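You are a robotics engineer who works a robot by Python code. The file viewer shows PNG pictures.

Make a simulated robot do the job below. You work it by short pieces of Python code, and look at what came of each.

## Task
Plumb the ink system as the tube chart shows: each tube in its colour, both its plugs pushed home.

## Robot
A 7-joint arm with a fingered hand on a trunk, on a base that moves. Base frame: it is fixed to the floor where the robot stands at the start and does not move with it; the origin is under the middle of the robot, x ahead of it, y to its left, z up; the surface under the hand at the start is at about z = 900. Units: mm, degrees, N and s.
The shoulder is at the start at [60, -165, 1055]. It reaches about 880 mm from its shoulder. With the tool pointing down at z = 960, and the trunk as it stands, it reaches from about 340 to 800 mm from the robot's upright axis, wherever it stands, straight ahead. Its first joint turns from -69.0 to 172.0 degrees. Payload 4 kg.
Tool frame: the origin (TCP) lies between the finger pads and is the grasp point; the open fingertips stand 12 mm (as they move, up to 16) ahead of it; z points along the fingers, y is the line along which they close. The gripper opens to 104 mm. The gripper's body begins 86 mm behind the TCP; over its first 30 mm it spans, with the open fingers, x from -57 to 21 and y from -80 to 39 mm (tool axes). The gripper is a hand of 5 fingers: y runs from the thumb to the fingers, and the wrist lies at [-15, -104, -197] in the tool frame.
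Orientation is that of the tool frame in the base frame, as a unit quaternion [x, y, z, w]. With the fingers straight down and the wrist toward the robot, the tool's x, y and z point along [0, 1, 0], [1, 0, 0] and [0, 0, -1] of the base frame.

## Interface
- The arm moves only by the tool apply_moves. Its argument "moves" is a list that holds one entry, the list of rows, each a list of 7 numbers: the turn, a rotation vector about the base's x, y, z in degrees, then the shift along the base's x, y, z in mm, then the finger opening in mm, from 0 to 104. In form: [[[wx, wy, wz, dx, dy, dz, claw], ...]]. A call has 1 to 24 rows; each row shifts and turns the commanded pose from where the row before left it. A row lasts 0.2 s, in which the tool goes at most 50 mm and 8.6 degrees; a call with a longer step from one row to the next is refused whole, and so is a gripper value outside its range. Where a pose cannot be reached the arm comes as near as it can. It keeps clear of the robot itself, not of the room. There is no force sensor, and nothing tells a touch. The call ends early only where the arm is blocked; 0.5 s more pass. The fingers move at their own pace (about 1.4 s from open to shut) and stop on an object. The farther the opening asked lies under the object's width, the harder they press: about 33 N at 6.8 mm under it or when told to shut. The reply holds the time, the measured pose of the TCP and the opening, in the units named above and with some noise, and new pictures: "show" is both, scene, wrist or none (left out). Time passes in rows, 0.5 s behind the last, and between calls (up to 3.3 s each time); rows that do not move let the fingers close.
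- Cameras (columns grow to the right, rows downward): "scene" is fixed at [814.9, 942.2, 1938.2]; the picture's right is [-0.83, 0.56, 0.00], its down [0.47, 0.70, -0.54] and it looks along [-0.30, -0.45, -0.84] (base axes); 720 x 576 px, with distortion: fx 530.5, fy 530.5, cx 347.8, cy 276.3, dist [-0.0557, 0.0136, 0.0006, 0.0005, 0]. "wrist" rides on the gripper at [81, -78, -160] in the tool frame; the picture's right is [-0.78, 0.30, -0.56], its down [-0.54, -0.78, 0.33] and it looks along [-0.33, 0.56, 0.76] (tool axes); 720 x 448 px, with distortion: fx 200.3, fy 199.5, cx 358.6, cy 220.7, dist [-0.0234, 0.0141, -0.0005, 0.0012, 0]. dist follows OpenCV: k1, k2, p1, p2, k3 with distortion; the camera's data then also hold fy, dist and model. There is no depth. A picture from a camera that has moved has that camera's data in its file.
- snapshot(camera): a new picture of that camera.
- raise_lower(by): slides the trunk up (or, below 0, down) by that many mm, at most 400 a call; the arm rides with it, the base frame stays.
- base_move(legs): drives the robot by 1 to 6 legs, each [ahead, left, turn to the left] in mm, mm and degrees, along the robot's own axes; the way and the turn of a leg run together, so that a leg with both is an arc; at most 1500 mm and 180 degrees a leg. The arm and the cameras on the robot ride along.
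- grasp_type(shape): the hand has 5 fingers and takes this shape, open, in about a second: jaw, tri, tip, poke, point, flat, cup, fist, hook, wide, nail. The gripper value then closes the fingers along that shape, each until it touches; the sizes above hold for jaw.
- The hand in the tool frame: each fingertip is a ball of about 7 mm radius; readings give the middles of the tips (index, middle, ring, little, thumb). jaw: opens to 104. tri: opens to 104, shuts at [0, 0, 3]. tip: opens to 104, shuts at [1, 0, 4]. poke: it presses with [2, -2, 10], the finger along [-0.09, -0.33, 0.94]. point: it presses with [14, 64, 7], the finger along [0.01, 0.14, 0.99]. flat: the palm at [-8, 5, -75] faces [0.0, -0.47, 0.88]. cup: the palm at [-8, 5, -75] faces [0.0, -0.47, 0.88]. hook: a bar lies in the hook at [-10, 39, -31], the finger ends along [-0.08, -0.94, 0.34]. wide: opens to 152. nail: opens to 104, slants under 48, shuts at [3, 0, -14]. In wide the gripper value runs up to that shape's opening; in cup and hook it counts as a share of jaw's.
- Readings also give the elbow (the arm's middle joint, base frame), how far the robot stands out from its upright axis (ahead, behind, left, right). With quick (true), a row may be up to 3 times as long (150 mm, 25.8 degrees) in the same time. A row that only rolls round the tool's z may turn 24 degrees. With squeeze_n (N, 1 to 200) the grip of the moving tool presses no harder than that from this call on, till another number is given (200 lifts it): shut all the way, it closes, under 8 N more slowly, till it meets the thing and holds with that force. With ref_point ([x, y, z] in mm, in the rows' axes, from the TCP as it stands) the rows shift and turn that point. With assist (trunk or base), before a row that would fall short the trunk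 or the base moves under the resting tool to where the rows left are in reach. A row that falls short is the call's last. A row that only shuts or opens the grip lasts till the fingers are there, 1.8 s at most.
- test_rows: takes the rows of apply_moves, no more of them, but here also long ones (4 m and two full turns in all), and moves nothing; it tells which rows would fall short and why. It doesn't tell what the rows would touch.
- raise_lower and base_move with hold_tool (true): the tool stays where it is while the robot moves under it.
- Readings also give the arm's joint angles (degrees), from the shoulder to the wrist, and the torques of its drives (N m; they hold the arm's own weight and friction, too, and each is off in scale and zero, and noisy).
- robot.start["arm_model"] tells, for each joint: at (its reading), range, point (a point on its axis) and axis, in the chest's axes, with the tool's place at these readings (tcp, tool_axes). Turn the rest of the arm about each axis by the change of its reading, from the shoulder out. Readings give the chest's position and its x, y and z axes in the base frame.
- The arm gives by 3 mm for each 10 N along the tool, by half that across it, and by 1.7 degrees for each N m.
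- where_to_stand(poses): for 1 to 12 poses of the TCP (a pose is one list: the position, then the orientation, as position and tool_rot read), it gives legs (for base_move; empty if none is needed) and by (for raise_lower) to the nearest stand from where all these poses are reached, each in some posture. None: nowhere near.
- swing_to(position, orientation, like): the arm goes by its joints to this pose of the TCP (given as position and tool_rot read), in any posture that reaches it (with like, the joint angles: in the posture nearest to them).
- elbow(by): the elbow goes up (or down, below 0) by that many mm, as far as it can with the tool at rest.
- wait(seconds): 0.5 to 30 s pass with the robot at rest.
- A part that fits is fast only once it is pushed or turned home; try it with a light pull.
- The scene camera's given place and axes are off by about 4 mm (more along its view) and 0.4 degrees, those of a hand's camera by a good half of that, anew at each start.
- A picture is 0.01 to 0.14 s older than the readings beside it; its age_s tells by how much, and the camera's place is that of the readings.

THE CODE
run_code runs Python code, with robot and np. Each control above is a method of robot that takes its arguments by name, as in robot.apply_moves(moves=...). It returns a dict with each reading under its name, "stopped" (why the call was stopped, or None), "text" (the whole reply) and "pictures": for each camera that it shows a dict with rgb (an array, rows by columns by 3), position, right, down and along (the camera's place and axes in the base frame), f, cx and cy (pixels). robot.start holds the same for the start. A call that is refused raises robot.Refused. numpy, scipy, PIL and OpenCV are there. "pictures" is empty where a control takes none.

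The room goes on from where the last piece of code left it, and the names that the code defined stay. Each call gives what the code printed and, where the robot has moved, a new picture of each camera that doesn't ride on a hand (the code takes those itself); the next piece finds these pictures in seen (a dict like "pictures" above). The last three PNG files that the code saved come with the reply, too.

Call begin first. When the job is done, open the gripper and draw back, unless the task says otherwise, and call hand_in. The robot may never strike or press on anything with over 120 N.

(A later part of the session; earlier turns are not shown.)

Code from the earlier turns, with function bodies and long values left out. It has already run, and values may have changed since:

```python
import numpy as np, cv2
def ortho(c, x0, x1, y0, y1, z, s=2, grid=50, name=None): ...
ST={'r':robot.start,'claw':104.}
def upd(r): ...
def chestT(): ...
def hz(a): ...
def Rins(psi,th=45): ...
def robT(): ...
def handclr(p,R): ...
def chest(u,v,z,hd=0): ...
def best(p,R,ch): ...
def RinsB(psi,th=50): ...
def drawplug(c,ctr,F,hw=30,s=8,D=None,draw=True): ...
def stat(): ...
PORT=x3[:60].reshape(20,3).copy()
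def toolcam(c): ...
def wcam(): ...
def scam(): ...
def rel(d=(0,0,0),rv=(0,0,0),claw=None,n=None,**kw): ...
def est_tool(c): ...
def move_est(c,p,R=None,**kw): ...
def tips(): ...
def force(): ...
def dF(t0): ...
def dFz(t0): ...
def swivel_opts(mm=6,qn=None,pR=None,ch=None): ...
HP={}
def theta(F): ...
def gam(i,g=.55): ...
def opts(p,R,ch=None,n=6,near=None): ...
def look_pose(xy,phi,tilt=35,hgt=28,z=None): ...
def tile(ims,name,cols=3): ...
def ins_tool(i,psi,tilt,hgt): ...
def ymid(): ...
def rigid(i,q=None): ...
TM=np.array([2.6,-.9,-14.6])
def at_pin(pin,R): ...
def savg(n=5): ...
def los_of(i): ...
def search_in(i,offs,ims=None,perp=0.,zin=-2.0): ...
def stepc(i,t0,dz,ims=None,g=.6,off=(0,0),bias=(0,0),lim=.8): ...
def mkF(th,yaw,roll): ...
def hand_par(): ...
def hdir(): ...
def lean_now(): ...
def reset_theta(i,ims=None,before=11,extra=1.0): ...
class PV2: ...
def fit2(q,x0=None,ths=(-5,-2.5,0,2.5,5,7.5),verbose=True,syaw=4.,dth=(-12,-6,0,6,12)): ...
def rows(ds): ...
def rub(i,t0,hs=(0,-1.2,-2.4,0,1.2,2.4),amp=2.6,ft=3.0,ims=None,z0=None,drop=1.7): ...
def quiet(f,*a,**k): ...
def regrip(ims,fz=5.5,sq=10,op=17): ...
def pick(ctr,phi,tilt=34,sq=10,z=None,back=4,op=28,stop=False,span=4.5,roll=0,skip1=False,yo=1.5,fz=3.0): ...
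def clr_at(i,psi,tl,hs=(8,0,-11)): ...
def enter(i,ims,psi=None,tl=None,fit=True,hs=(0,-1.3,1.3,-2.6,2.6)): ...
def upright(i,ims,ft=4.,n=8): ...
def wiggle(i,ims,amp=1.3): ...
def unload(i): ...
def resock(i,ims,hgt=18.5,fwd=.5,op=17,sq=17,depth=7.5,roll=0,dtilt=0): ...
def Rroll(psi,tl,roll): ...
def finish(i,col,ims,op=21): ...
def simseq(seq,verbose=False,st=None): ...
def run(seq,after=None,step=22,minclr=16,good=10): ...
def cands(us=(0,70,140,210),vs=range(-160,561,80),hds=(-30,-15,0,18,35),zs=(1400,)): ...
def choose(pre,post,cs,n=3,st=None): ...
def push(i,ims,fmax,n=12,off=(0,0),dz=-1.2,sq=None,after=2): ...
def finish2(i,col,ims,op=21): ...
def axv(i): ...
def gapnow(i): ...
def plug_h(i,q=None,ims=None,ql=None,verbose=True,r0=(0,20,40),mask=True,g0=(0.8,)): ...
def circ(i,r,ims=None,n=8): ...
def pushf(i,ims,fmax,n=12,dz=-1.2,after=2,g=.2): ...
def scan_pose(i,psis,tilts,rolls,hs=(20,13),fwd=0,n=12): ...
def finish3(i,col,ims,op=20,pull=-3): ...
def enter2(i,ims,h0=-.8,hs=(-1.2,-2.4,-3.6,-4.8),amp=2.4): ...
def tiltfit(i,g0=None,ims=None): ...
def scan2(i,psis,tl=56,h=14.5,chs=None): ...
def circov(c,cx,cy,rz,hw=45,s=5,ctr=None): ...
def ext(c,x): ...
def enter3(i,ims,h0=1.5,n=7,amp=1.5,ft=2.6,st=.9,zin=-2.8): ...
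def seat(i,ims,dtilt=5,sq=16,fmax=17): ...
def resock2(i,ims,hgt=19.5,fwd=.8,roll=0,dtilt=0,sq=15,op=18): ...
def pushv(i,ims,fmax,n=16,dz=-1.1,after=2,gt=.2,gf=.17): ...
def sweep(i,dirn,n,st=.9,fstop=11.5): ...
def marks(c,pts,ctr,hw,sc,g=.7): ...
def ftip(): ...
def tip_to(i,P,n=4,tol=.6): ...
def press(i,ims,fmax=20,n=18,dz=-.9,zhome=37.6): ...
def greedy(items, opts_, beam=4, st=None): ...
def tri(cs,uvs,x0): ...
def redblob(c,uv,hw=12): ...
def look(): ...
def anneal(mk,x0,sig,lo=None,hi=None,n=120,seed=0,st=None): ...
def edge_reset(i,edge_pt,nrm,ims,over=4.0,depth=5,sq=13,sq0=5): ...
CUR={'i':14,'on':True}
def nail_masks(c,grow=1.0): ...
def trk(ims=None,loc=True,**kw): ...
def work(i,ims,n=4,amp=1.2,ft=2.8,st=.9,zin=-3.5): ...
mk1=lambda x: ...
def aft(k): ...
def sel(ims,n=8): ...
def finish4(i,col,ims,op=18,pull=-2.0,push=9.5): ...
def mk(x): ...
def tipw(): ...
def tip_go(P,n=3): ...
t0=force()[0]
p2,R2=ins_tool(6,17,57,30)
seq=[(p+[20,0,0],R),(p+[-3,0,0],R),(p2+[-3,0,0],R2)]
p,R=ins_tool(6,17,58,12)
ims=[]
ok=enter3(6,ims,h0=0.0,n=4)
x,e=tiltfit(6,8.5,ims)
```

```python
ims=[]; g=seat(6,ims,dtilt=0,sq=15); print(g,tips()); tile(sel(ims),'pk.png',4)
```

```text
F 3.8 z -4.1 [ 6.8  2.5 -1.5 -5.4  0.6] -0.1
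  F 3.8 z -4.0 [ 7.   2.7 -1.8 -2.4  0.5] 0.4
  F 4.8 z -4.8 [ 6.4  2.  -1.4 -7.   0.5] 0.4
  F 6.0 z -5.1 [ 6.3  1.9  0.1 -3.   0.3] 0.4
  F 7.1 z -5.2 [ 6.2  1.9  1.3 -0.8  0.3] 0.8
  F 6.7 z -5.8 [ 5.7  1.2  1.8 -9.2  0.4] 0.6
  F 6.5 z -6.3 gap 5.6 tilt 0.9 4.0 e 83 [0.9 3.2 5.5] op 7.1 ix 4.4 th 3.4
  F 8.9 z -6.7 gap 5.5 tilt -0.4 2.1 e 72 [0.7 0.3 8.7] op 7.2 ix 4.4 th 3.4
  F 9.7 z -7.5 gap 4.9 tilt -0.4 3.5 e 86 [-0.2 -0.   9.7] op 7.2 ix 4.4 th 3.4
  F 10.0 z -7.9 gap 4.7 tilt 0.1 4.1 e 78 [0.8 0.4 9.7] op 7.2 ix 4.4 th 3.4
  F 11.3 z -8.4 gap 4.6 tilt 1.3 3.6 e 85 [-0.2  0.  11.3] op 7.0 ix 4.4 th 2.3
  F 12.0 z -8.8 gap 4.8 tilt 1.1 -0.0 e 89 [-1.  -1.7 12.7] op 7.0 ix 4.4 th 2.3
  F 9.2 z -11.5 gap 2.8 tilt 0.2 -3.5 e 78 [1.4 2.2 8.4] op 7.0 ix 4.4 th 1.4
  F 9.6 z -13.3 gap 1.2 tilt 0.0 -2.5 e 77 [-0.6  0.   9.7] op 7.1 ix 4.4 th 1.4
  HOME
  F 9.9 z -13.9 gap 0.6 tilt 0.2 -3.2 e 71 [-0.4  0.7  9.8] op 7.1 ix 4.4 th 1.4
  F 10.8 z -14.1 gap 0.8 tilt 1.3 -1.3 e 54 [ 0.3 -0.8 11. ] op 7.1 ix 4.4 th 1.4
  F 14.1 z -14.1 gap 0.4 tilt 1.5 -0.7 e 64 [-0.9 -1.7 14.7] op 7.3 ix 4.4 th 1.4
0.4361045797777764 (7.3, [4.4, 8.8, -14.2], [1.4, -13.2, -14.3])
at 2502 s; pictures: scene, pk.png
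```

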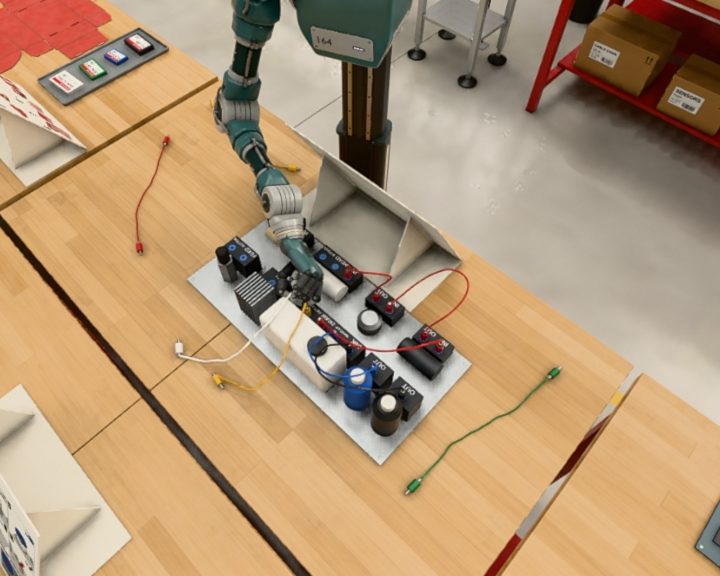

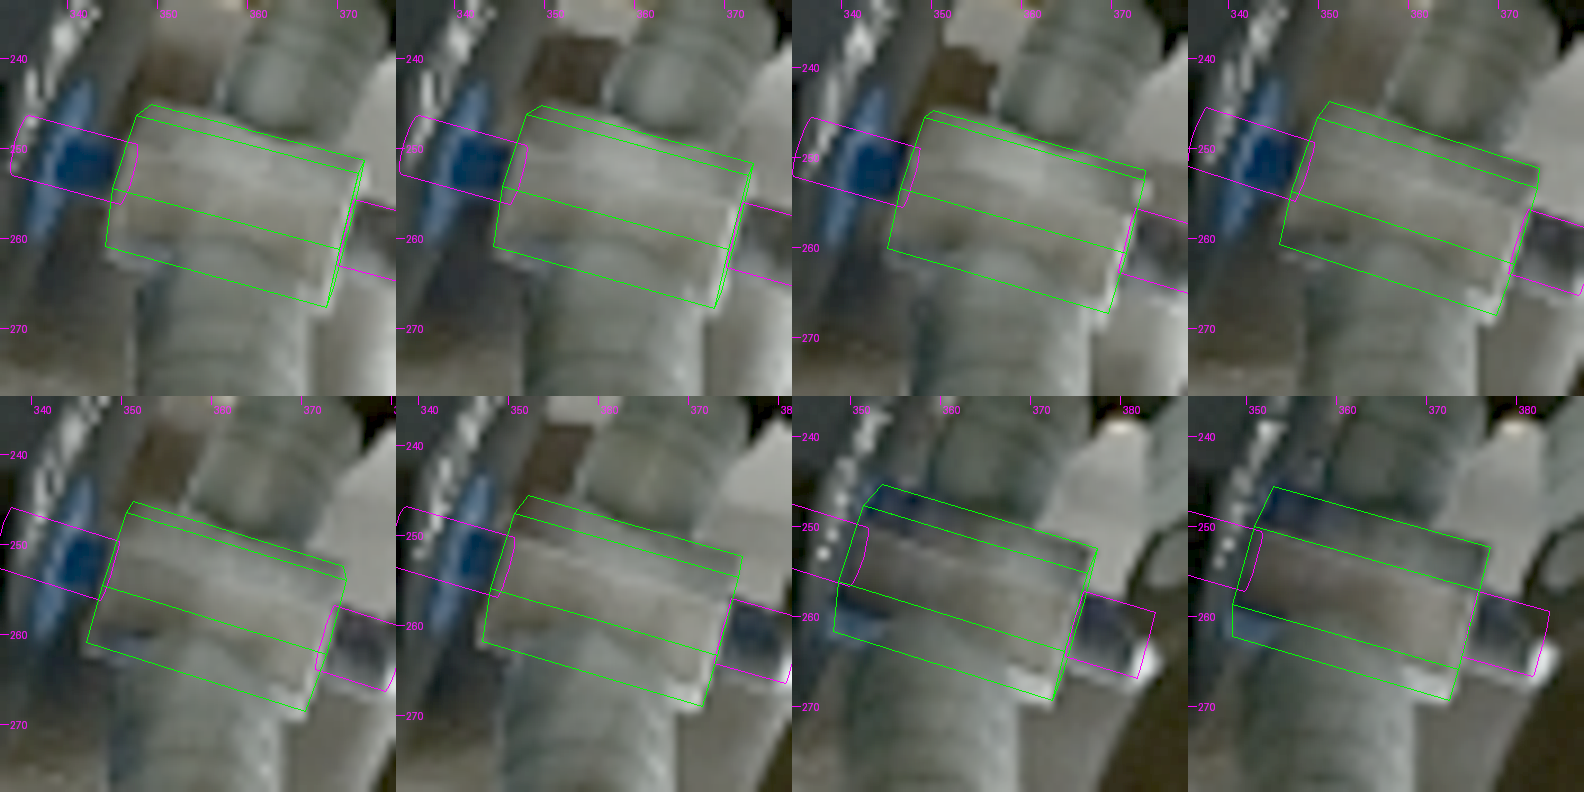

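```python
def confirm(i,col,ims,fwd=-2.0,op=16,hgt=20):
    resock2(i,ims,hgt=hgt,fwd=fwd,sq=16,op=op); g=pushv(i,ims,15,n=10,after=7)
    return finish4(i,col,ims,op=op)
ims=[]; g=confirm(6,'white',ims); h=hdir(); rel(-h*10+[0,0,3]); g=plug_h(6,ims=ims); rel(-h*8+[0,0,25]); rel([0,0,40]); tile(ims[:1]+ims[-7:],'pk.png',4); stat()
```

```text
pin at [-1.72 -0.2  19.89]
  free [ 0.2  0.4 -1.7 10.5  0.1]
   (8.7, [4.9, 12.3, -13.5], [2.3, -11.7, -16.0]) [-1.7 -0.2  0.4]
  F -0.2 z -10.8 gap 0.4 tilt 2.7 0.9 e 71 [-2.2 -0.6  0.3] op 8.7 ix 5.1 th 2.3
  HOME
  F 2.2 z -10.4 gap 0.5 tilt 1.8 -0.2 e 75 [-2.7  0.9  2.4] op 9.0 ix 5.1 th 2.6
  F 5.6 z -10.4 gap 0.7 tilt 2.3 1.1 e 65 [-2.1  2.2  5.4] op 8.8 ix 5.2 th 2.6
  F 8.0 z -10.9 gap 0.3 tilt 2.0 -1.8 e 79 [-1.4  0.7  8. ] op 8.8 ix 5.0 th 2.6
  F 9.2 z -11.4 gap 0.4 tilt 1.0 0.3 e 85 [-2.   1.1  9.2] op 8.9 ix 5.4 th 1.8
  F 9.3 z -11.4 gap 0.4 tilt 1.5 0.9 e 76 [-2.2  0.2  9.6] op 8.9 ix 5.4 th 1.8
  F 10.5 z -11.5 gap 0.4 tilt 1.5 1.0 e 73 [-1.8  0.1 10.8] op 9.0 ix 5.0 th 1.8
  F 11.8 z -11.6 gap 0.5 tilt 1.4 0.3 e 74 [-2.1 -0.3 12.2] op 9.6 ix 4.6 th 3.6
  pulled [9.5, 6.5, 3.5, 2.1, 2.0, -0.9, -2.3] gap 0.1
  pushed [0.4, 2.9, 5.0, 5.9, 7.3, 9.1, 8.4, 10.6] gap 0.4
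gap 82 [0.6, 15.0, 0.0, 0.1]
gap 83 [0.7, 18.7, 0.2, 0.1]
t 2525.0 tcp [ 662.98  269.76 1050.  ] q [ 15.  18. -47. 112.   4. -46. -47.] elb [ 452. -173. 1089.] open 15.4 clr [31. 54.] chest [ 209.    6. 1400.]
at 2525 s; pictures: scene, pk.png
```

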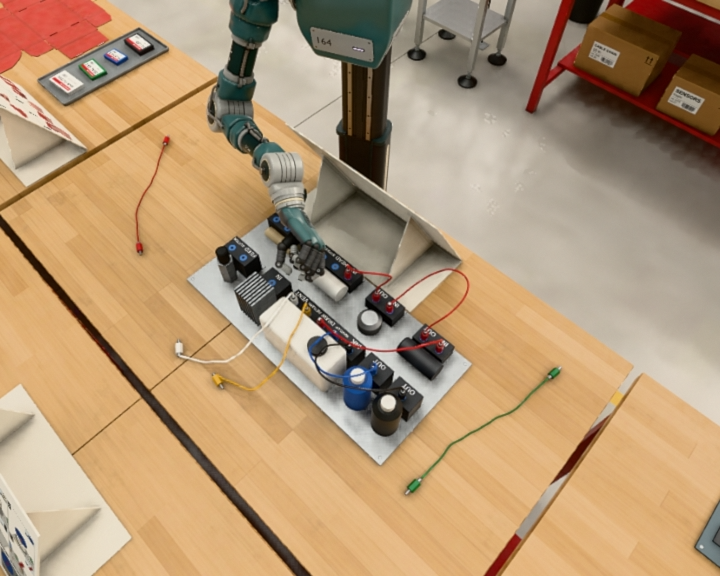

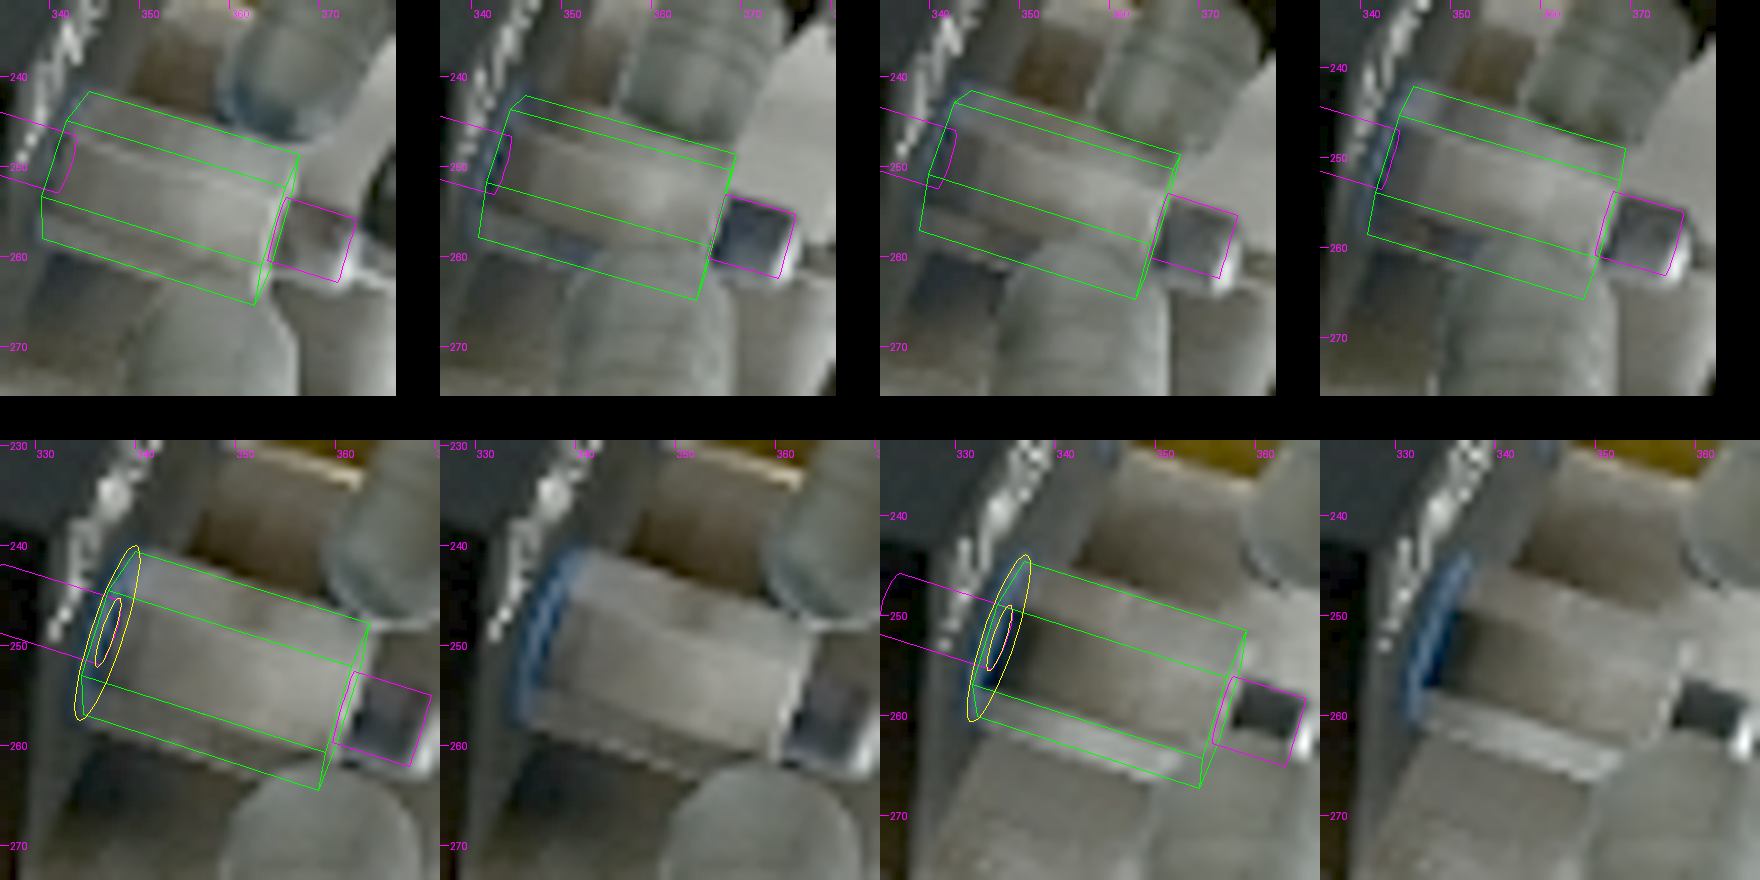

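```python
s=savg(6); a=ortho(s,740,1000,100,420,905,s=3.5,grid=20,name='a.png')
```

```text
at 2525 s; pictures: a.png
```

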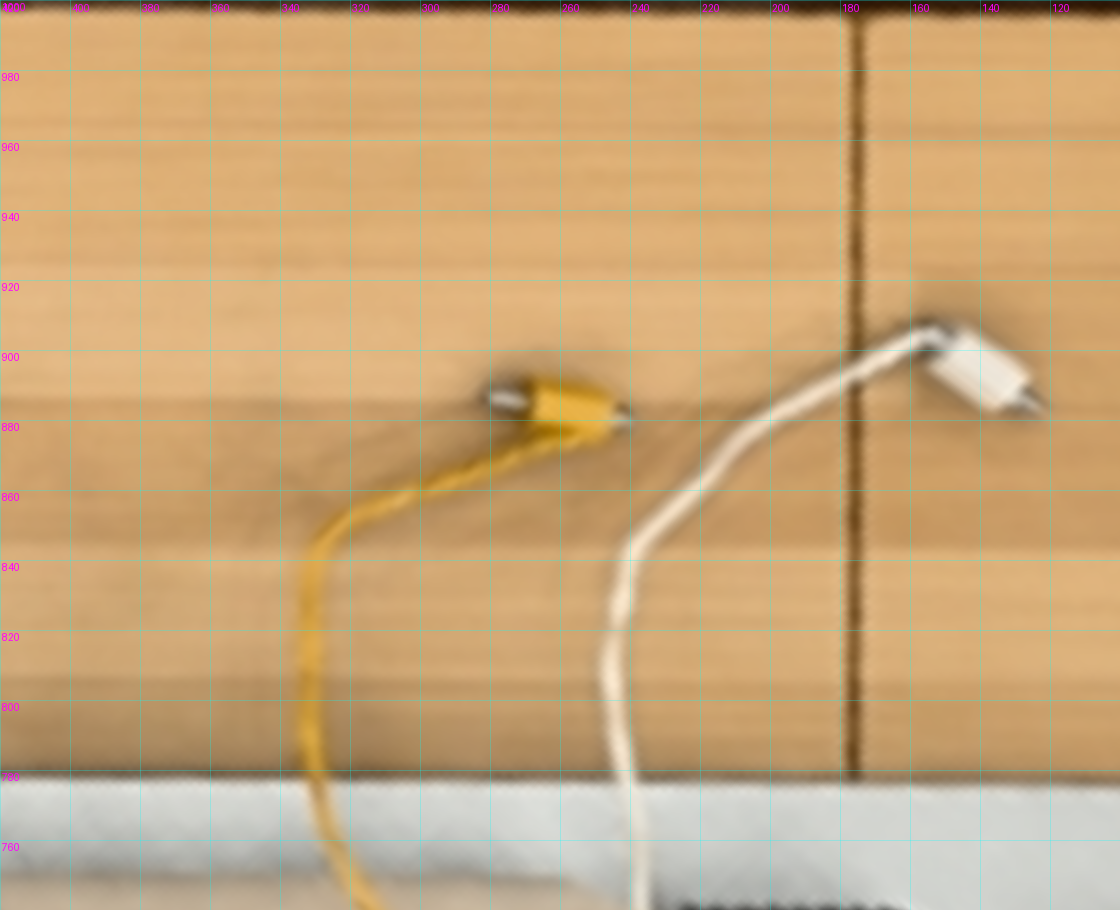

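```python
def stands(p,R,us=(218,),vs=range(-160,561,60),hds=(-20,0,18,35),zs=(1400,1320,1250),n=4):
    o=[]
    for u in us:
        for v in vs:
            for hd in hds:
                for z in zs:
                    s,Q,E,c=best(p,R,chest(u,v,z,hd))
                    if Q is not None: o.append((s,u,v,hd,z,Q,c))
    o.sort(key=lambda t:-t[0])
    for s,u,v,hd,z,Q,c in o[:n]: print('   s %.0f'%s,(u,v,hd,z),Q.round(),'clr',round(c))
    return o
for ph in (235,260,280,300,180,140):
    print(ph); stands(*at_pin([893,145,909],Rins(ph,33)),n=2)
```

```text
235
260
280
   s 7 (218, 380, 35, 1250) [  81.   45. -135.   31.  -71.  102.   17.] clr 14
   s 7 (218, 320, 35, 1250) [  81.   38. -137.   29.  114. -104. -160.] clr 13
300
   s 32 (218, 440, 35, 1320) [ 70.  16. 116.  44.  37.  68. -25.] clr 63
   s 32 (218, 500, 35, 1320) [ 67.  23. 116.  39.  38.  67. -28.] clr 62
180
140
   s 54 (218, -40, 35, 1250) [ 54.  44. -57.  56. 107. -52. -15.] clr 105
   s 48 (218, -100, 35, 1250) [ 60.  36. -62.  48. 108. -49. -14.] clr 105
at 2525 s; pictures: none, as the robot has not moved
```

```python
ST['claw']=80; rel(n=3); TH=np.array(ST['r']['fingertips'][4]); print(ST['r']['fingertips'])
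Rn=Rins(75,25)
def at_th(P,R=None):
    R=Rn if R is None else R
    return np.array(P,float)-R@TH,R
seq=[at_pin([700,230,1120],RinsB(5,45)),at_pin([820,170,1100],RinsB(-50,5)),at_th([872,140,1000]),at_th([872,140,914]),at_th([912,127,914]),at_th([872,276,960]),at_th([872,276,914]),at_th([914,250,914])]
print(simseq(seq,verbose=True)[0]); print((np.array(ST['r']['fingertips'])-TH)@Rn.T)
```

```text
[[0.1, 47.4, 3.9], [-8.2, -3.1, -47.4], [-25.0, -6.8, -55.3], [-37.3, -8.1, -61.8], [0.1, -47.8, 2.9]]
   [ 700.  230. 1120.] q[ 25.  17. -38. 115.  16. -68. -41.] clr 39 fing 68 marg 29 j6 53 err 0.0 score 18.6
   [ 820.  170. 1100.] q[ 34.   4. -13.  90.  10. -85.  -5.] clr 46 fing 108 marg 27 j6 70 err 0.0 score 21.9
   [ 916.  122. 1016.] q[ 32.  -5.   8.  72.  -9. -59.  39.] clr 8 fing 109 marg 18 j6 59 err 0.0 score 4.2
   [916. 122. 930.] q[ 31.  -4.   9.  58. -10. -44.  41.] clr 10 fing 23 marg 19 j6 44 err 0.0 score 4.9
   [956. 109. 930.] q[ 39.  -0.   9.  45.  -7. -39.  40.] clr 36 fing 23 marg 23 j6 39 err 0.1 score 17.3
   [916. 258. 976.] q[ 44. -13.   5.  42. -27. -44.  58.] clr 1 fing 31 marg 10 j6 41 err 0.0 score 1.0
   [916. 258. 930.] q[ 48. -12.   5.  26. -32. -34.  67.] clr 24 fing 23 marg 11 j6 34 err 0.0 score 11.7
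   [958. 232. 930.] q[ 58.  -7.   5.   8. -33. -24.  71.] clr 79 fing 27 marg 6 j6 24 err 9.4 score -100.0
-92.05103706406747
[[ 92.07 -24.23  -0.91]
 [ 35.73 -39.37  42.08]
 [ 27.35 -56.34  42.14]
 [ 22.5  -69.43  42.83]
 [  0.     0.     0.  ]]
at 2527 s; pictures: scene
```

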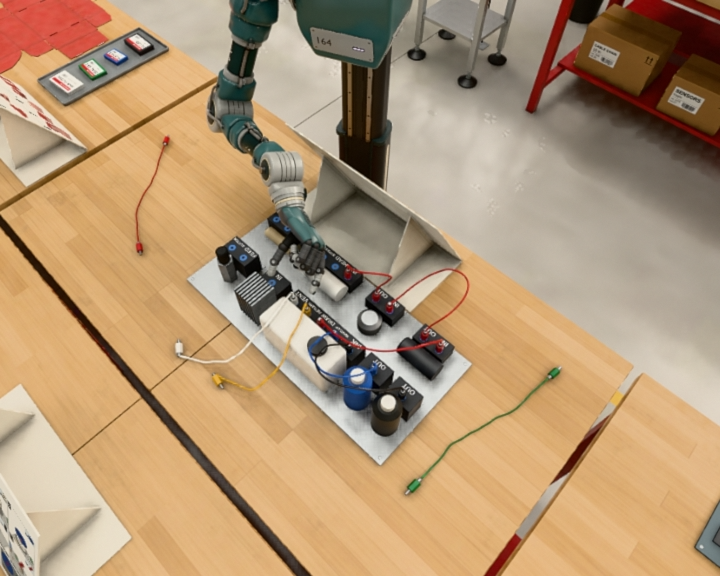

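```python
ok=run([at_pin([700,240,1120],RinsB(12,45))]); print([(round(a),q.round().tolist()) for a,q in swivel_opts()])
upd(robot.elbow(by=120.)); stat()
def mk(x):
    R=Rins(x[4],25)
    return [at_pin([800,200,1100],RinsB(-30,15)),('b',x[0],x[1],x[2],x[3]),at_th([872,140,1000],R),at_th([872,140,914],R),at_th([912,127,914],R),at_th([872,276,960],R),at_th([872,276,914],R),at_th([914,250,914],R)]
XN=anneal(mk,[212,60,30,1350,85],[5,40,5,30,8],[180,-160,0,1280,50],[214,300,35,1400,110]); simseq(mk(XN),verbose=True)[0]
```

```text
t 2528.0 tcp [ 708.91  242.86 1112.6 ] q [ 27.  19. -39. 114.  23. -66. -45.] elb [ 509. -155. 1114.] open 81.5 clr [ 85. 112.] chest [ 210.    5. 1401.]
[(-36, [17.0, 2.0, -23.0, 114.0, 18.0, -73.0, -66.0]), (-31, [19.0, 6.0, -27.0, 114.0, 19.0, -71.0, -61.0]), (-23, [21.0, 11.0, -31.0, 114.0, 21.0, -69.0, -56.0]), (-13, [24.0, 15.0, -35.0, 114.0, 22.0, -67.0, -51.0]), (15, [30.0, 22.0, -44.0, 114.0, 24.0, -63.0, -40.0]), (32, [34.0, 26.0, -49.0, 114.0, 24.0, -61.0, -35.0]), (52, [38.0, 29.0, -54.0, 114.0, 25.0, -59.0, -30.0]), (72, [43.0, 31.0, -60.0, 114.0, 25.0, -57.0, -24.0]), (95, [48.0, 34.0, -66.0, 114.0, 25.0, -55.0, -19.0]), (119, [54.0, 35.0, -73.0, 114.0, 24.0, -53.0, -13.0]), (143, [60.0, 36.0, -80.0, 114.0, 23.0, -51.0, -7.0]), (169, [66.0, 37.0, -87.0, 114.0, 22.0, -49.0, -0.0]), (194, [72.0, 37.0, -94.0, 114.0, 21.0, -47.0, 6.0]), (220, [78.0, 36.0, -101.0, 114.0, 19.0, -45.0, 13.0]), (246, [84.0, 35.0, -108.0, 114.0, 17.0, -43.0, 20.0]), (272, [89.0, 33.0, -115.0, 114.0, 15.0, -42.0, 27.0]), (297, [94.0, 31.0, -121.0, 114.0, 12.0, -41.0, 35.0]), (320, [99.0, 28.0, -127.0, 114.0, 9.0, -40.0, 43.0]), (343, [103.0, 25.0, -132.0, 114.0, 6.0, -39.0, 51.0]), (364, [107.0, 22.0, -137.0, 114.0, 3.0, -39.0, 59.0])]
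t 2529.3 tcp [ 709.12  242.91 1112.1 ] q [ 53.  35. -72. 114.  24. -54. -13.] elb [ 608. -201. 1232.] open 81.5 clr [ 89. 112.] chest [ 212.    5. 1401.]
score 23.7 [212.0, 60.0, 30.0, 1350.0, 85.0] 0
   [ 800.  200. 1100.] q[ 54.  29. -59.  91.  38. -67.   9.] clr 94 fing 102 marg 33 j6 54 err 0.0 score 23.4
   ('b', np.float64(212.0), np.float64(60.0), np.float64(30.0), np.float64(1350.0)) q[ 51.  50. -51. 108.  46. -71.  13.] clr 127 fing 0 marg 36 j6 67 err 0.0 score 23.5
   [ 919.  130. 1016.] q[ 32.  46. -32.  87.  33. -57.  69.] clr 116 fing 103 marg 38 j6 57 err 0.0 score 23.5
   [919. 130. 930.] q[ 29.  41. -34.  77.  28. -46.  68.] clr 81 fing 23 marg 59 j6 46 err 0.0 score 23.7
   [959. 117. 930.] q[ 34.  40. -36.  67.  35. -42.  60.] clr 84 fing 23 marg 63 j6 42 err 0.0 score 23.7
   [919. 266. 976.] q[ 42.  26. -39.  70.  19. -56.  73.] clr 62 fing 31 marg 49 j6 44 err 0.0 score 23.4
   [919. 266. 930.] q[ 40.  24. -40.  64.  17. -49.  73.] clr 53 fing 23 marg 47 j6 49 err 0.0 score 23.3
   [961. 240. 930.] q[ 44.  25. -40.  54.  24. -44.  66.] clr 60 fing 23 marg 48 j6 44 err 0.1 score 23.3
at 2529 s; pictures: scene
```

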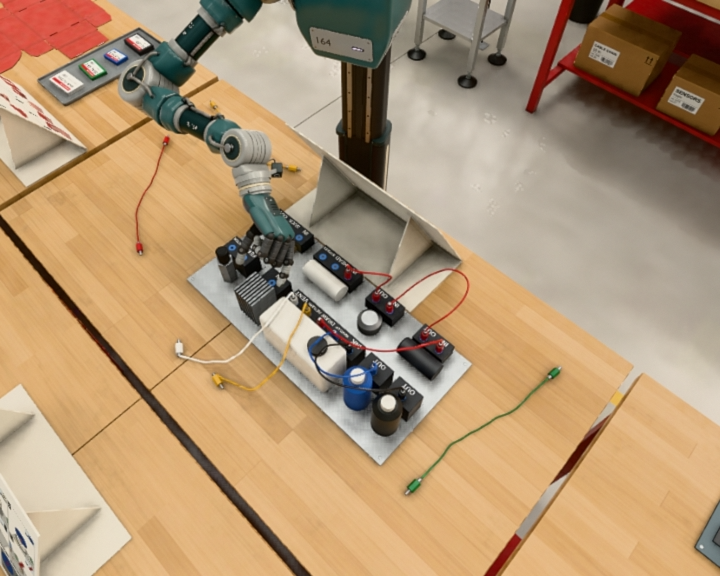

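```python
XN[3]=1400; seq=mk(XN); print(simseq(seq,verbose=True)[0]); Rn=Rins(85,25)
ok=run(seq[:2]+[at_th([865,160,975])]); rel(); q=wcam(); ortho(q,800,980,80,340,907,s=4,grid=10,name='a.png')
```

```text
[ 800.  200. 1100.] q[ 54.  29. -59.  91.  38. -67.   9.] clr 94 fing 102 marg 33 j6 54 err 0.0 score 23.4
   ('b', np.float64(212.0), np.float64(60.0), np.float64(30.0), np.float64(1400.0)) q[ 46.  49. -53. 105.  41. -65.  14.] clr 162 fing 0 marg 39 j6 65 err 0.0 score 23.5
   [ 919.  130. 1016.] q[ 29.  43. -32.  82.  30. -51.  68.] clr 136 fing 103 marg 40 j6 51 err 0.0 score 23.5
   [919. 130. 930.] q[ 27.  37. -34.  69.  26. -39.  66.] clr 83 fing 23 marg 60 j6 39 err 0.0 score 23.7
   [959. 117. 930.] q[ 34.  36. -37.  58.  34. -35.  57.] clr 84 fing 23 marg 56 j6 35 err 0.1 score 23.6
   [919. 266. 976.] q[ 39.  23. -38.  63.  16. -49.  72.] clr 71 fing 31 marg 46 j6 37 err 0.0 score 23.5
   [919. 266. 930.] q[ 39.  20. -39.  54.  14. -41.  72.] clr 59 fing 23 marg 43 j6 41 err 0.0 score 23.3
   [961. 240. 930.] q[ 44.  20. -39.  43.  23. -35.  63.] clr 73 fing 23 marg 41 j6 35 err 0.2 score 23.3
23.738141053232045
t 2539.3 tcp [911.27 155.13 976.6 ] q [ 27.  39. -31.  82.  24. -51.  69.] elb [ 576. -162. 1167.] open 81.5 clr [119.  84.] chest [ 222.   54. 1399.]
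at 2540 s; pictures: scene, a.png
```

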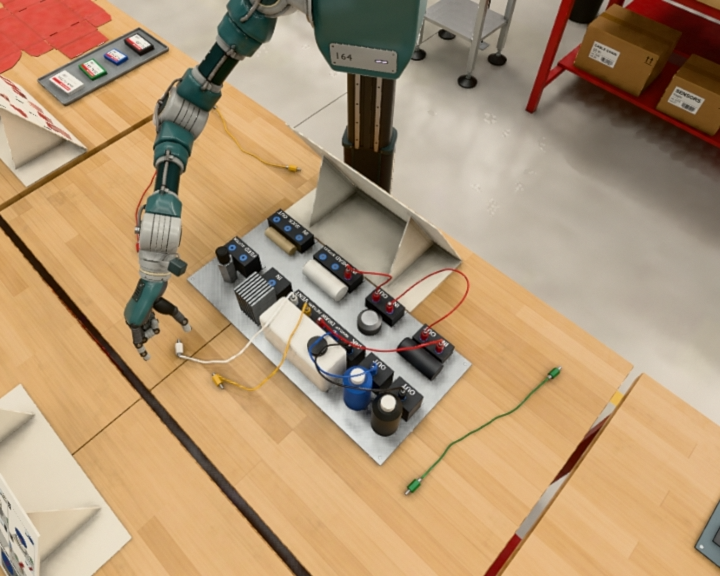

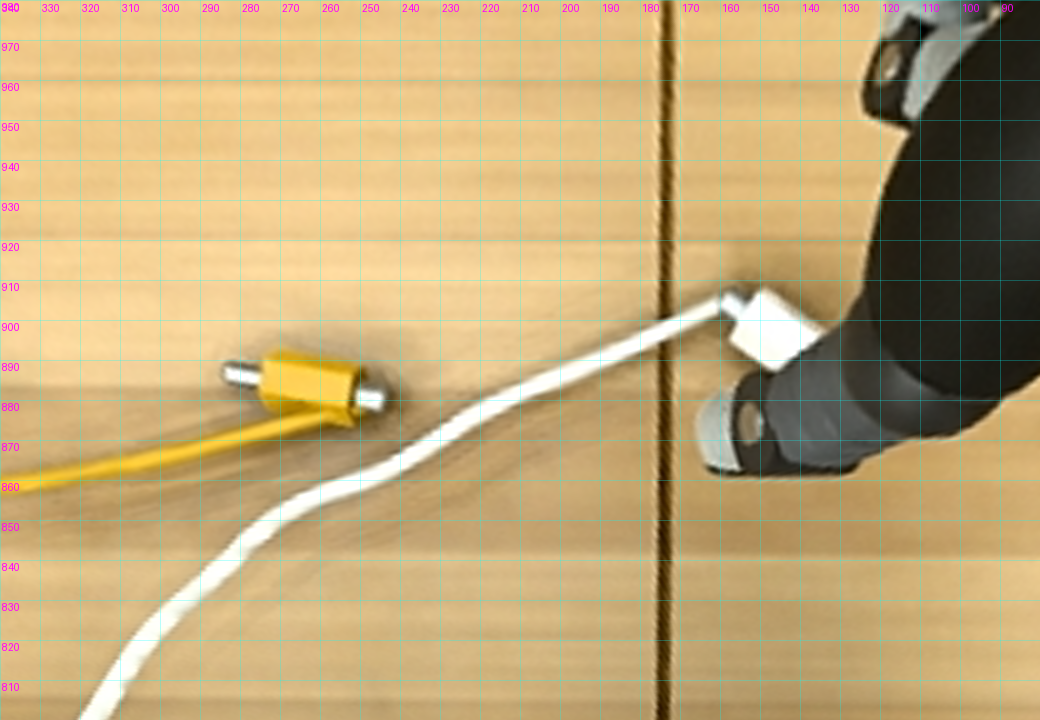

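```python
def thw():
    p,R=est_tool(wcam()); return p+R@np.array(ST['r']['fingertips'][4])
def th_go(P,n=2):
    for k in range(n):
        e=np.array(P,float)-thw()
        if np.linalg.norm(e)<1: break
        rel(e)
    return thw()
def sweep(c,r,a0,a1,z=909.5,da=9):
    c=np.r_[c,0.]; P=c+r*hz(a0); th_go(P+[0,0,z+22],1); th_go(P+[0,0,z+8],2); t0=force()[0]; print('down',th_go(P+[0,0,z],2).round(1),round(dFz(t0),1))
    A=np.linspace(a0,a1,int(abs(a1-a0)/da)+2); rows([r*(hz(b)-hz(a)) for a,b in zip(A[:-1],A[1:])]); print('end',thw().round(1),dF(t0).round(1))
    rel(r*(hz(A[-2])-hz(A[-1]))*.7); rel([0,0,45])
sweep([905,160],34,-152,-62); rel([-20,25,15]); q=wcam(); ortho(q,800,980,80,340,907,s=4,grid=10,name='a.png')
```

```text
down [873.2 144.  910.8] -0.9
end [921.4 129.3 911.5] [-1.7 -1.6  1.6]
at 2549 s; pictures: scene, a.png
```

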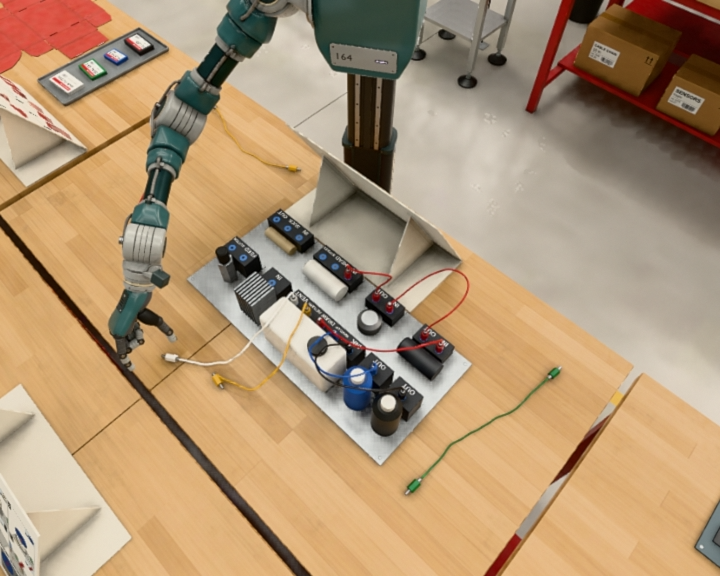

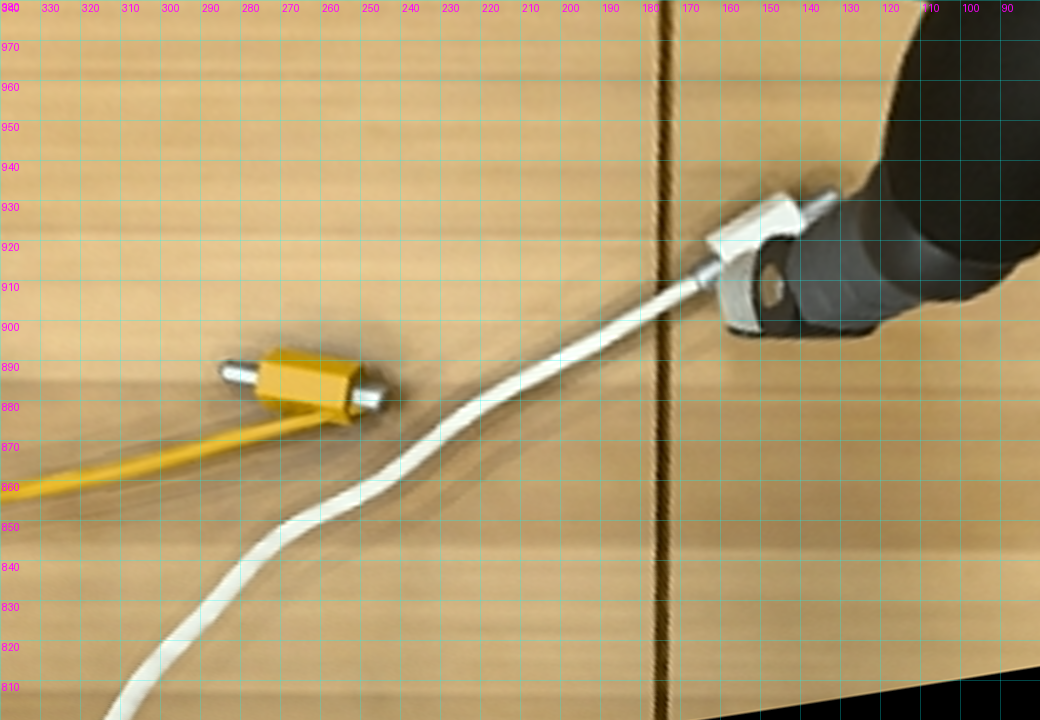

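```python
for ph in (-58,-30,0,30,45):
    P=np.array([910,166,909])+16*hz(ph); print(ph); o=stands(*at_pin(P,Rins(ph,33)),zs=(1400,),us=(160,214),n=3)
for ph in (20,30,40):
    P=np.array([910,166,909])+16*hz(ph)
    print(ph); simseq([at_pin([900,170,1000],Rins(60,30)),look_pose(P,ph,33),at_pin(P,Rins(ph,33))],verbose=True)
```

```text
-58
-30
   s 41 (214, 440, 35, 1400) [  57.   52. -107.   44. -119.   71.    1.] clr 80
   s 40 (214, 380, 35, 1400) [  58.   47. -106.   44. -120.   76.    3.] clr 80
   s 39 (214, 500, 35, 1400) [  53.   55. -105.   40. -119.   66.   -4.] clr 79
0
   s 16 (160, 500, 35, 1400) [ 51.  20. 104.  42. -99. -22.  92.] clr 30
   s 16 (214, 560, 35, 1400) [ 48.  19. 108.  55. -62. -20.  54.] clr 30
   s 16 (160, 440, 35, 1400) [  55.   13.  107.   47. -112.  -21.  101.] clr 30
30
   s 12 (214, 560, 35, 1400) [-14.  60.  -6.  57.  15. -25. 124.] clr 22
   s 12 (214, 560, 18, 1400) [ 27.  56. -51.  52.  16. -27. 125.] clr 22
   s 11 (160, 500, 35, 1400) [  9.  60. -30.  50.  17. -28. 127.] clr 22
45
   s 10 (214, 500, 18, 1400) [ 28.  57. -56.  58.  19. -20. 117.] clr 19
   s 10 (214, 140, 35, 1400) [ 17.  32. -25.  73.  -9. -57. 120.] clr 19
   s 10 (160, 440, 35, 1400) [  9.  62. -34.  55.  19. -20. 121.] clr 19
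20
   [ 900.  170. 1000.] q[ 25.  27. -28.  85.  -1. -67.  98.] clr 83 fing 82 marg 48 j6 51 err 0.0 score 23.6
   [916. 182. 935.] q[ 36.   7. -26.  52. -28. -78. 135.] clr 17 fing 28 marg 30 j6 69 err 0.0 score 8.2
   [925. 171. 909.] q[ 37.   6. -26.  45. -29. -73. 138.] clr 20 fing 2 marg 29 j6 73 err 0.0 score 9.8
30
   [ 900.  170. 1000.] q[ 25.  27. -28.  85.  -1. -67.  98.] clr 83 fing 82 marg 48 j6 51 err 0.0 score 23.6
   [914. 183. 935.] q[ 31.  11. -27.  60. -25. -73. 128.] clr 19 fing 28 marg 34 j6 68 err 0.0 score 9.6
   [924. 174. 909.] q[ 33.  10. -27.  53. -26. -68. 130.] clr 21 fing 2 marg 33 j6 68 err 0.0 score 10.2
40
   [ 900.  170. 1000.] q[ 25.  27. -28.  85.  -1. -67.  98.] clr 83 fing 82 marg 48 j6 51 err 0.0 score 23.6
   [910. 184. 935.] q[ 28.  15. -28.  66. -21. -67. 120.] clr 31 fing 28 marg 38 j6 67 err 0.0 score 14.9
   [922. 176. 909.] q[ 29.  14. -28.  59. -22. -62. 122.] clr 25 fing 2 marg 37 j6 62 err 0.0 score 12.4
at 2549 s; pictures: none, as the robot has not moved
```

```python
Rn=Rins(100,25)
seq=[at_th([912,133,950]),at_th([912,133,910]),at_th([943,166,910]),at_th([940,180,910])]; print(simseq(seq,verbose=True)[0])
ok=run(seq[:1]); sweep([910,166],33,-86,22); rel([-50,-10,20]); q=wcam(); ortho(q,800,980,80,340,907,s=4,grid=10,name='a.png')
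```

```text
[960. 136. 966.] q[ 38.  38. -39.  58.  56. -36.  31.] clr 120 fing 59 marg 56 j6 36 err 0.3 score 23.4
   [960. 136. 926.] q[ 38.  34. -40.  50.  60. -31.  24.] clr 80 fing 19 marg 48 j6 31 err 0.1 score 23.5
   [991. 169. 926.] q[ 48.  25. -40.  30.  67. -30.  10.] clr 80 fing 19 marg 28 j6 30 err 0.0 score 23.4
   [988. 183. 926.] q[ 49.  24. -41.  30.  65. -29.  12.] clr 80 fing 19 marg 28 j6 29 err 0.2 score 23.2
23.62054216180982
t 2551.2 tcp [958.62 141.84 952.6 ] q [ 36.  39. -38.  61.  54. -37.  33.] elb [ 606. -147. 1190.] open 81.6 clr [121.  61.] chest [ 223.   54. 1399.]
down [912.8 132.6 910.1] -0.9
end [941.1 178.4 910.2] [ 0.3 -2.9  1.9]
at 2561 s; pictures: scene, a.png
```

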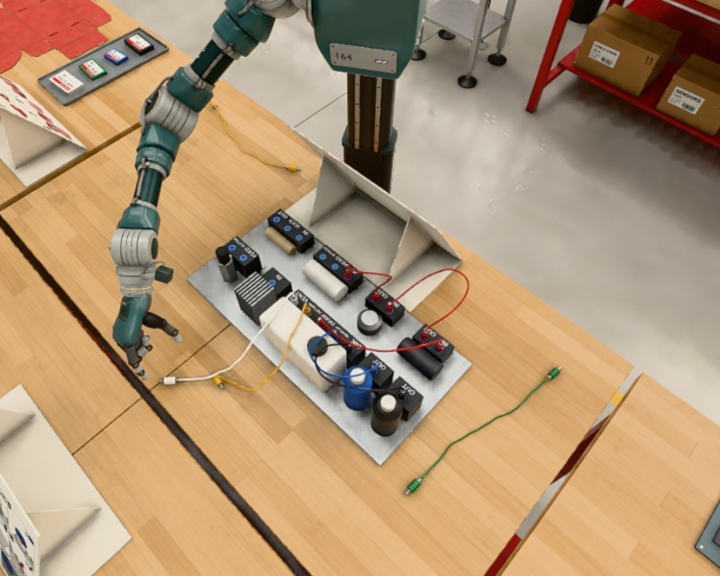

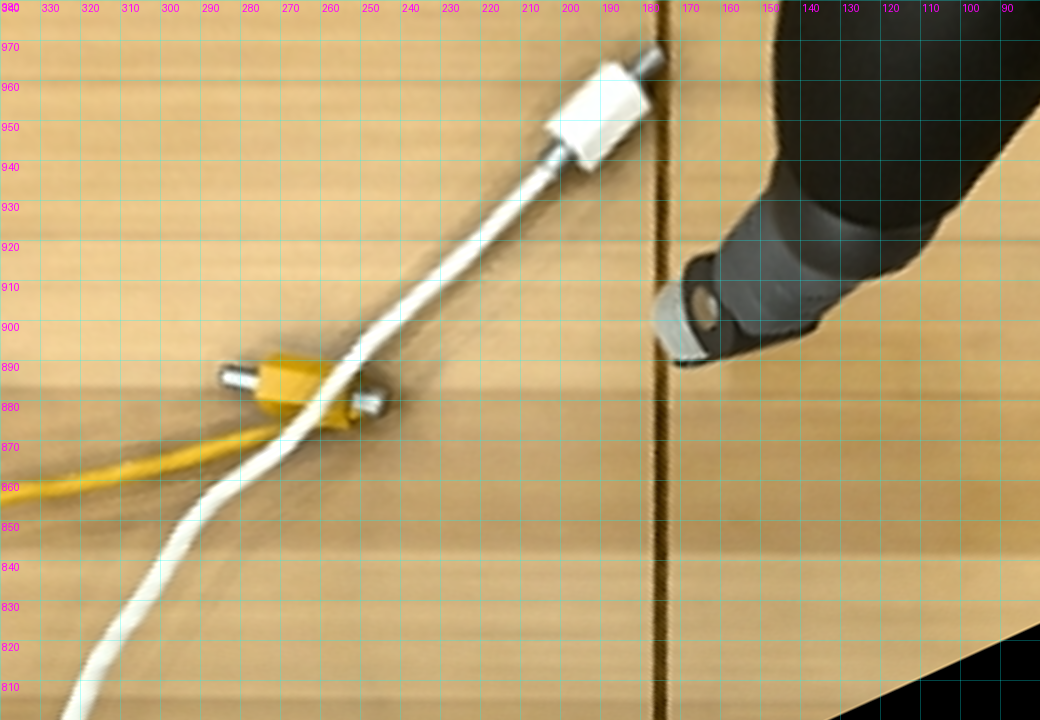

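```python
for ph in (-42,-32,-22):
    print(ph); o=stands(*at_pin([949,192,909],Rins(ph,33)),zs=(1400,1340,1290),us=(214,),hds=(18,35),n=3)
```

```text
-42
   s 31 (214, 440, 35, 1340) [  66.   45. -113.   32. -106.   82.   -2.] clr 85
   s 29 (214, 500, 35, 1340) [  64.   49. -114.   30. -105.   77.   -7.] clr 84
   s 28 (214, 380, 35, 1340) [  67.   38. -116.   29. -103.   84.   -0.] clr 84
-32
   s 41 (214, 500, 35, 1340) [  62.   57. -105.   45. -120.   75.   -5.] clr 88
   s 40 (214, 560, 35, 1340) [  59.   60. -103.   40. -119.   70.  -11.] clr 86
   s 36 (214, 440, 35, 1340) [  64.   52. -104.   47. -120.   81.   -2.] clr 88
-22
   s 41 (214, 560, 35, 1340) [  60.   66. -107.   51. -124.   64.  -10.] clr 80
   s 40 (214, 380, 35, 1400) [  59.   43. -107.   41. -122.   73.   -1.] clr 83
   s 39 (214, 440, 35, 1400) [  58.   49. -109.   42. -122.   68.   -3.] clr 84
at 2561 s; pictures: none, as the robot has not moved
```

```python
for ph,tl in ((-42,33),(-42,38),(-36,36),(-34,38)):
    p,R=at_pin([949,192,909],Rins(ph,tl)); print(ph,tl,handclr(p,R)[0].round().astype(int).tolist()); o=stands(p,R,zs=(1400,1375),us=(216,),hds=(35,),n=3)
s=scam(); ch=chestT(); print(ch[0],robT())
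pts=[(ch[0]+ch[1]@np.array([a,b,c]),4,col) for a in (120,) for b in (-130,130) for c,col in ((0,'yellow'),(-100,'red'),(-200,'cyan'))]
marks(s,pts,np.array([300,150,1150.]),110,4).save('a.png')
```

```text
-42 33 [2, 3, 6, 22, 37, 10, 9, 7, 6, 9, 23, 30, 7, 26, 31, 45, 33, 46, 65, 90, 103, 164, 168, 149]
   s 12 (216, 440, 35, 1375) [  60.   34. -130.   13.  -85.   75.  -10.] clr 99
-42 38 [2, 3, 5, 21, 35, 8, 8, 3, 1, 4, 16, 25, 7, 24, 29, 41, 28, 40, 58, 81, 92, 162, 166, 144]
   s 18 (216, 440, 35, 1375) [  61.   36. -127.   19.  -94.   75.   -1.] clr 93
   s 15 (216, 500, 35, 1375) [  58.   40. -127.   16.  -92.   70.   -5.] clr 91
-36 36 [2, 3, 6, 21, 36, 8, 8, 5, 3, 6, 19, 27, 7, 25, 30, 42, 30, 42, 61, 85, 97, 163, 167, 146]
   s 32 (216, 440, 35, 1375) [  61.   44. -113.   33. -111.   76.    1.] clr 93
   s 30 (216, 500, 35, 1375) [  59.   48. -114.   31. -110.   70.   -3.] clr 93
   s 29 (216, 380, 35, 1375) [  63.   37. -117.   30. -107.   79.    3.] clr 93
-34 38 [2, 3, 5, 21, 35, 8, 8, 3, 1, 4, 16, 25, 7, 24, 29, 41, 28, 40, 58, 81, 92, 162, 166, 144]
   s 36 (216, 440, 35, 1375) [  60.   46. -108.   37. -119.   76.    4.] clr 86
   s 35 (216, 500, 35, 1375) [  58.   50. -109.   36. -118.   71.    1.] clr 85
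   s 34 (216, 380, 35, 1375) [  62.   39. -112.   34. -115.   79.    6.] clr 86
[ 221.65   54.74 1400.4 ] (np.float64(217.94338845130082), np.float64(53.7041844772398), 29.900000000000002)
at 2561 s; pictures: a.png
```

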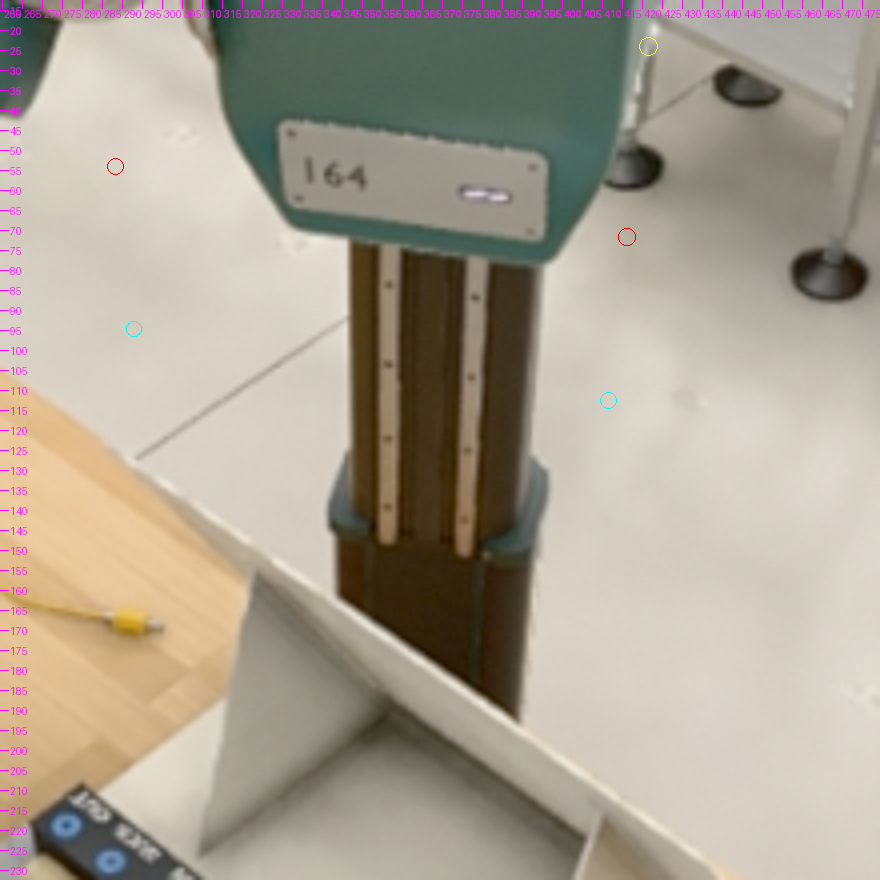

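```python
Rw=Rins(-42,33); pk=at_pin([949,192,909],Rw)
st0=(np.array([66,45,-113,32,-106,82,-2.]),pk,(214,440,1340,35))
def mk(x):
    return [at_pin([900,195,1010],Rw),at_pin([800,200,1120],Rins(x[0],x[1])),('b',x[2],x[3],x[4],1400),at_pin([780,200,1120],RinsB(x[5],x[6])),at_pin([750,200,1110],RinsB(x[7],x[8]))]
x=[-60,25,205,20,22,75,10,55,35]
s,st1=simseq(mk(x),verbose=True,st=st0)
for ps,tl in ((45,40),(40,40),(35,40),(30,45),(20,50)):
    print(ps,tl); opts(*at_pin([750,200,1110],RinsB(ps,tl)),ch=chest(205,20,1400,22),n=3)
```

```text
[ 900.  195. 1010.] q[  84.   64. -116.   71. -113.   97.   10.] clr 79 fing 27 marg 18 j6 85 err 0.3 score 22.7
   [ 800.  200. 1120.] q[ 126.   73. -146.   91.  -90.  111.   24.] clr 112 fing 77 marg 1 j6 102 err 0.0 score 2.3
   ('b', 205, 20, 22, 1400) q[  88.  -12. -146.   17.  -46.  114.   21.] clr 130 fing 0 marg 1 j6 105 err 34.4 score -32.1
   [ 780.  200. 1120.] q[  88.  -12. -146.   17.  -42.  114.   24.] clr 171 fing 136 marg 1 j6 114 err 32.8 score -100.0
45 40
   [ 73.  46. -89.  94. 112. -34. -99.] [ 628. -237. 1327.] marg 50.0 clr 204.0
   [ 67.  46. -81.  94. 106. -38. -97.] [ 621. -238. 1304.] marg 50.0 clr 204.0
   [ 61.  45. -72.  94. 101. -43. -95.] [ 613. -237. 1281.] marg 50.0 clr 204.0
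40 40
   [ 74.  47. -92.  97. 104. -30. -88.] [ 628. -240. 1332.] marg 47.0 clr 202.0
   [ 68.  47. -83.  97.  99. -34. -86.] [ 621. -242. 1308.] marg 47.0 clr 202.0
   [ 61.  46. -74.  97.  94. -39. -86.] [ 613. -242. 1285.] marg 47.0 clr 202.0
35 40
   [ 75.  47. -94.  99.  94. -26. -74.] [ 628. -242. 1337.] marg 45.0 clr 201.0
   [ 69.  47. -85.  99.  90. -31. -74.] [ 621. -244. 1313.] marg 45.0 clr 201.0
   [ 62.  47. -77.  99.  86. -35. -74.] [ 613. -245. 1290.] marg 45.0 clr 201.0
30 45
   [ 77.  48. -99. 104.  69. -19. -50.] [ 627. -247. 1344.] marg 40.0 clr 191.0
   [ 70.  49. -90. 104.  70. -23. -55.] [ 620. -251. 1319.] marg 40.0 clr 191.0
   [ 63.  48. -81. 104.  70. -28. -58.] [ 611. -254. 1295.] marg 40.0 clr 191.0
20 50
   [  81.   47. -108.  109.   17.  -23.    6.] [ 633. -239. 1357.] marg 35.0 clr 181.0
   [ 74.  48. -99. 109.  24. -25.  -6.] [ 625. -247. 1332.] marg 35.0 clr 181.0
   [ 67.  49. -90. 109.  30. -27. -16.] [ 616. -252. 1307.] marg 35.0 clr 181.0
at 2561 s; pictures: none, as the robot has not moved
```

```python
def mk(x):
    return [at_pin([915,192,960],Rins(-45,28)),at_pin([x[0],x[1],x[2]],Rins(x[3],x[4])),('b',x[5],x[6],35,x[7]),at_pin([x[8],200,1100],RinsB(x[9],x[10])),('b',205,x[11],x[12],1400),at_pin([750,200,1110],RinsB(x[13],x[14]))]
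X7=anneal(mk,[850,200,1040,-65,10, 214,300,1380, 780,85,15, 60,30,58,35],[15,20,15,8,8, 10,40,20, 15,8,8, 30,5,6,6],[800,130,1000,-110,-30,150,100,1340,740,50,-20,-60,10,45,20],[900,260,1100,-40,35,215,500,1400,820,120,50,140,35,80,55],st=st0,n=300)
s,st1=simseq(mk(X7),verbose=True,st=st0)
```

```text
score 23.6 [853.0, 150.0, 1000.0, -44.0, 21.0, 172.0, 405.0, 1400.0, 740.0, 73.0, 32.0, 140.0, 32.0, 55.0, 37.0] 44
   [915. 192. 960.] q[  75.   57. -113.   54. -106.   91.    3.] clr 82 fing 27 marg 24 j6 86 err 0.2 score 23.1
   [ 853.  150. 1000.] q[  83.   75. -113.   76. -107.   96.    2.] clr 99 fing 54 marg 19 j6 93 err 0.0 score 23.3
   ('b', np.float64(172.47344628612694), np.float64(405.11212127582445), 35, np.float64(1400.0)) q[  74.   60. -113.   56. -102.   89.   -2.] clr 100 fing 0 marg 19 j6 89 err 0.0 score 23.3
   [ 740.  200. 1100.] q[ 73.  89. -98.  71. -39.  90.  11.] clr 107 fing 54 marg 19 j6 90 err 0.0 score 23.3
   ('b', 205, np.float64(140.0), np.float64(32.47524189117585), 1400) q[ 77.  67. -96.  90. -44.  65.  42.] clr 168 fing 0 marg 25 j6 65 err 0.0 score 23.3
   [ 750.  200. 1110.] q[ 76.  75. -96.  99. -45.  46.  52.] clr 169 fing 103 marg 45 j6 46 err 0.0 score 23.5
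at 2561 s; pictures: none, as the robot has not moved
```

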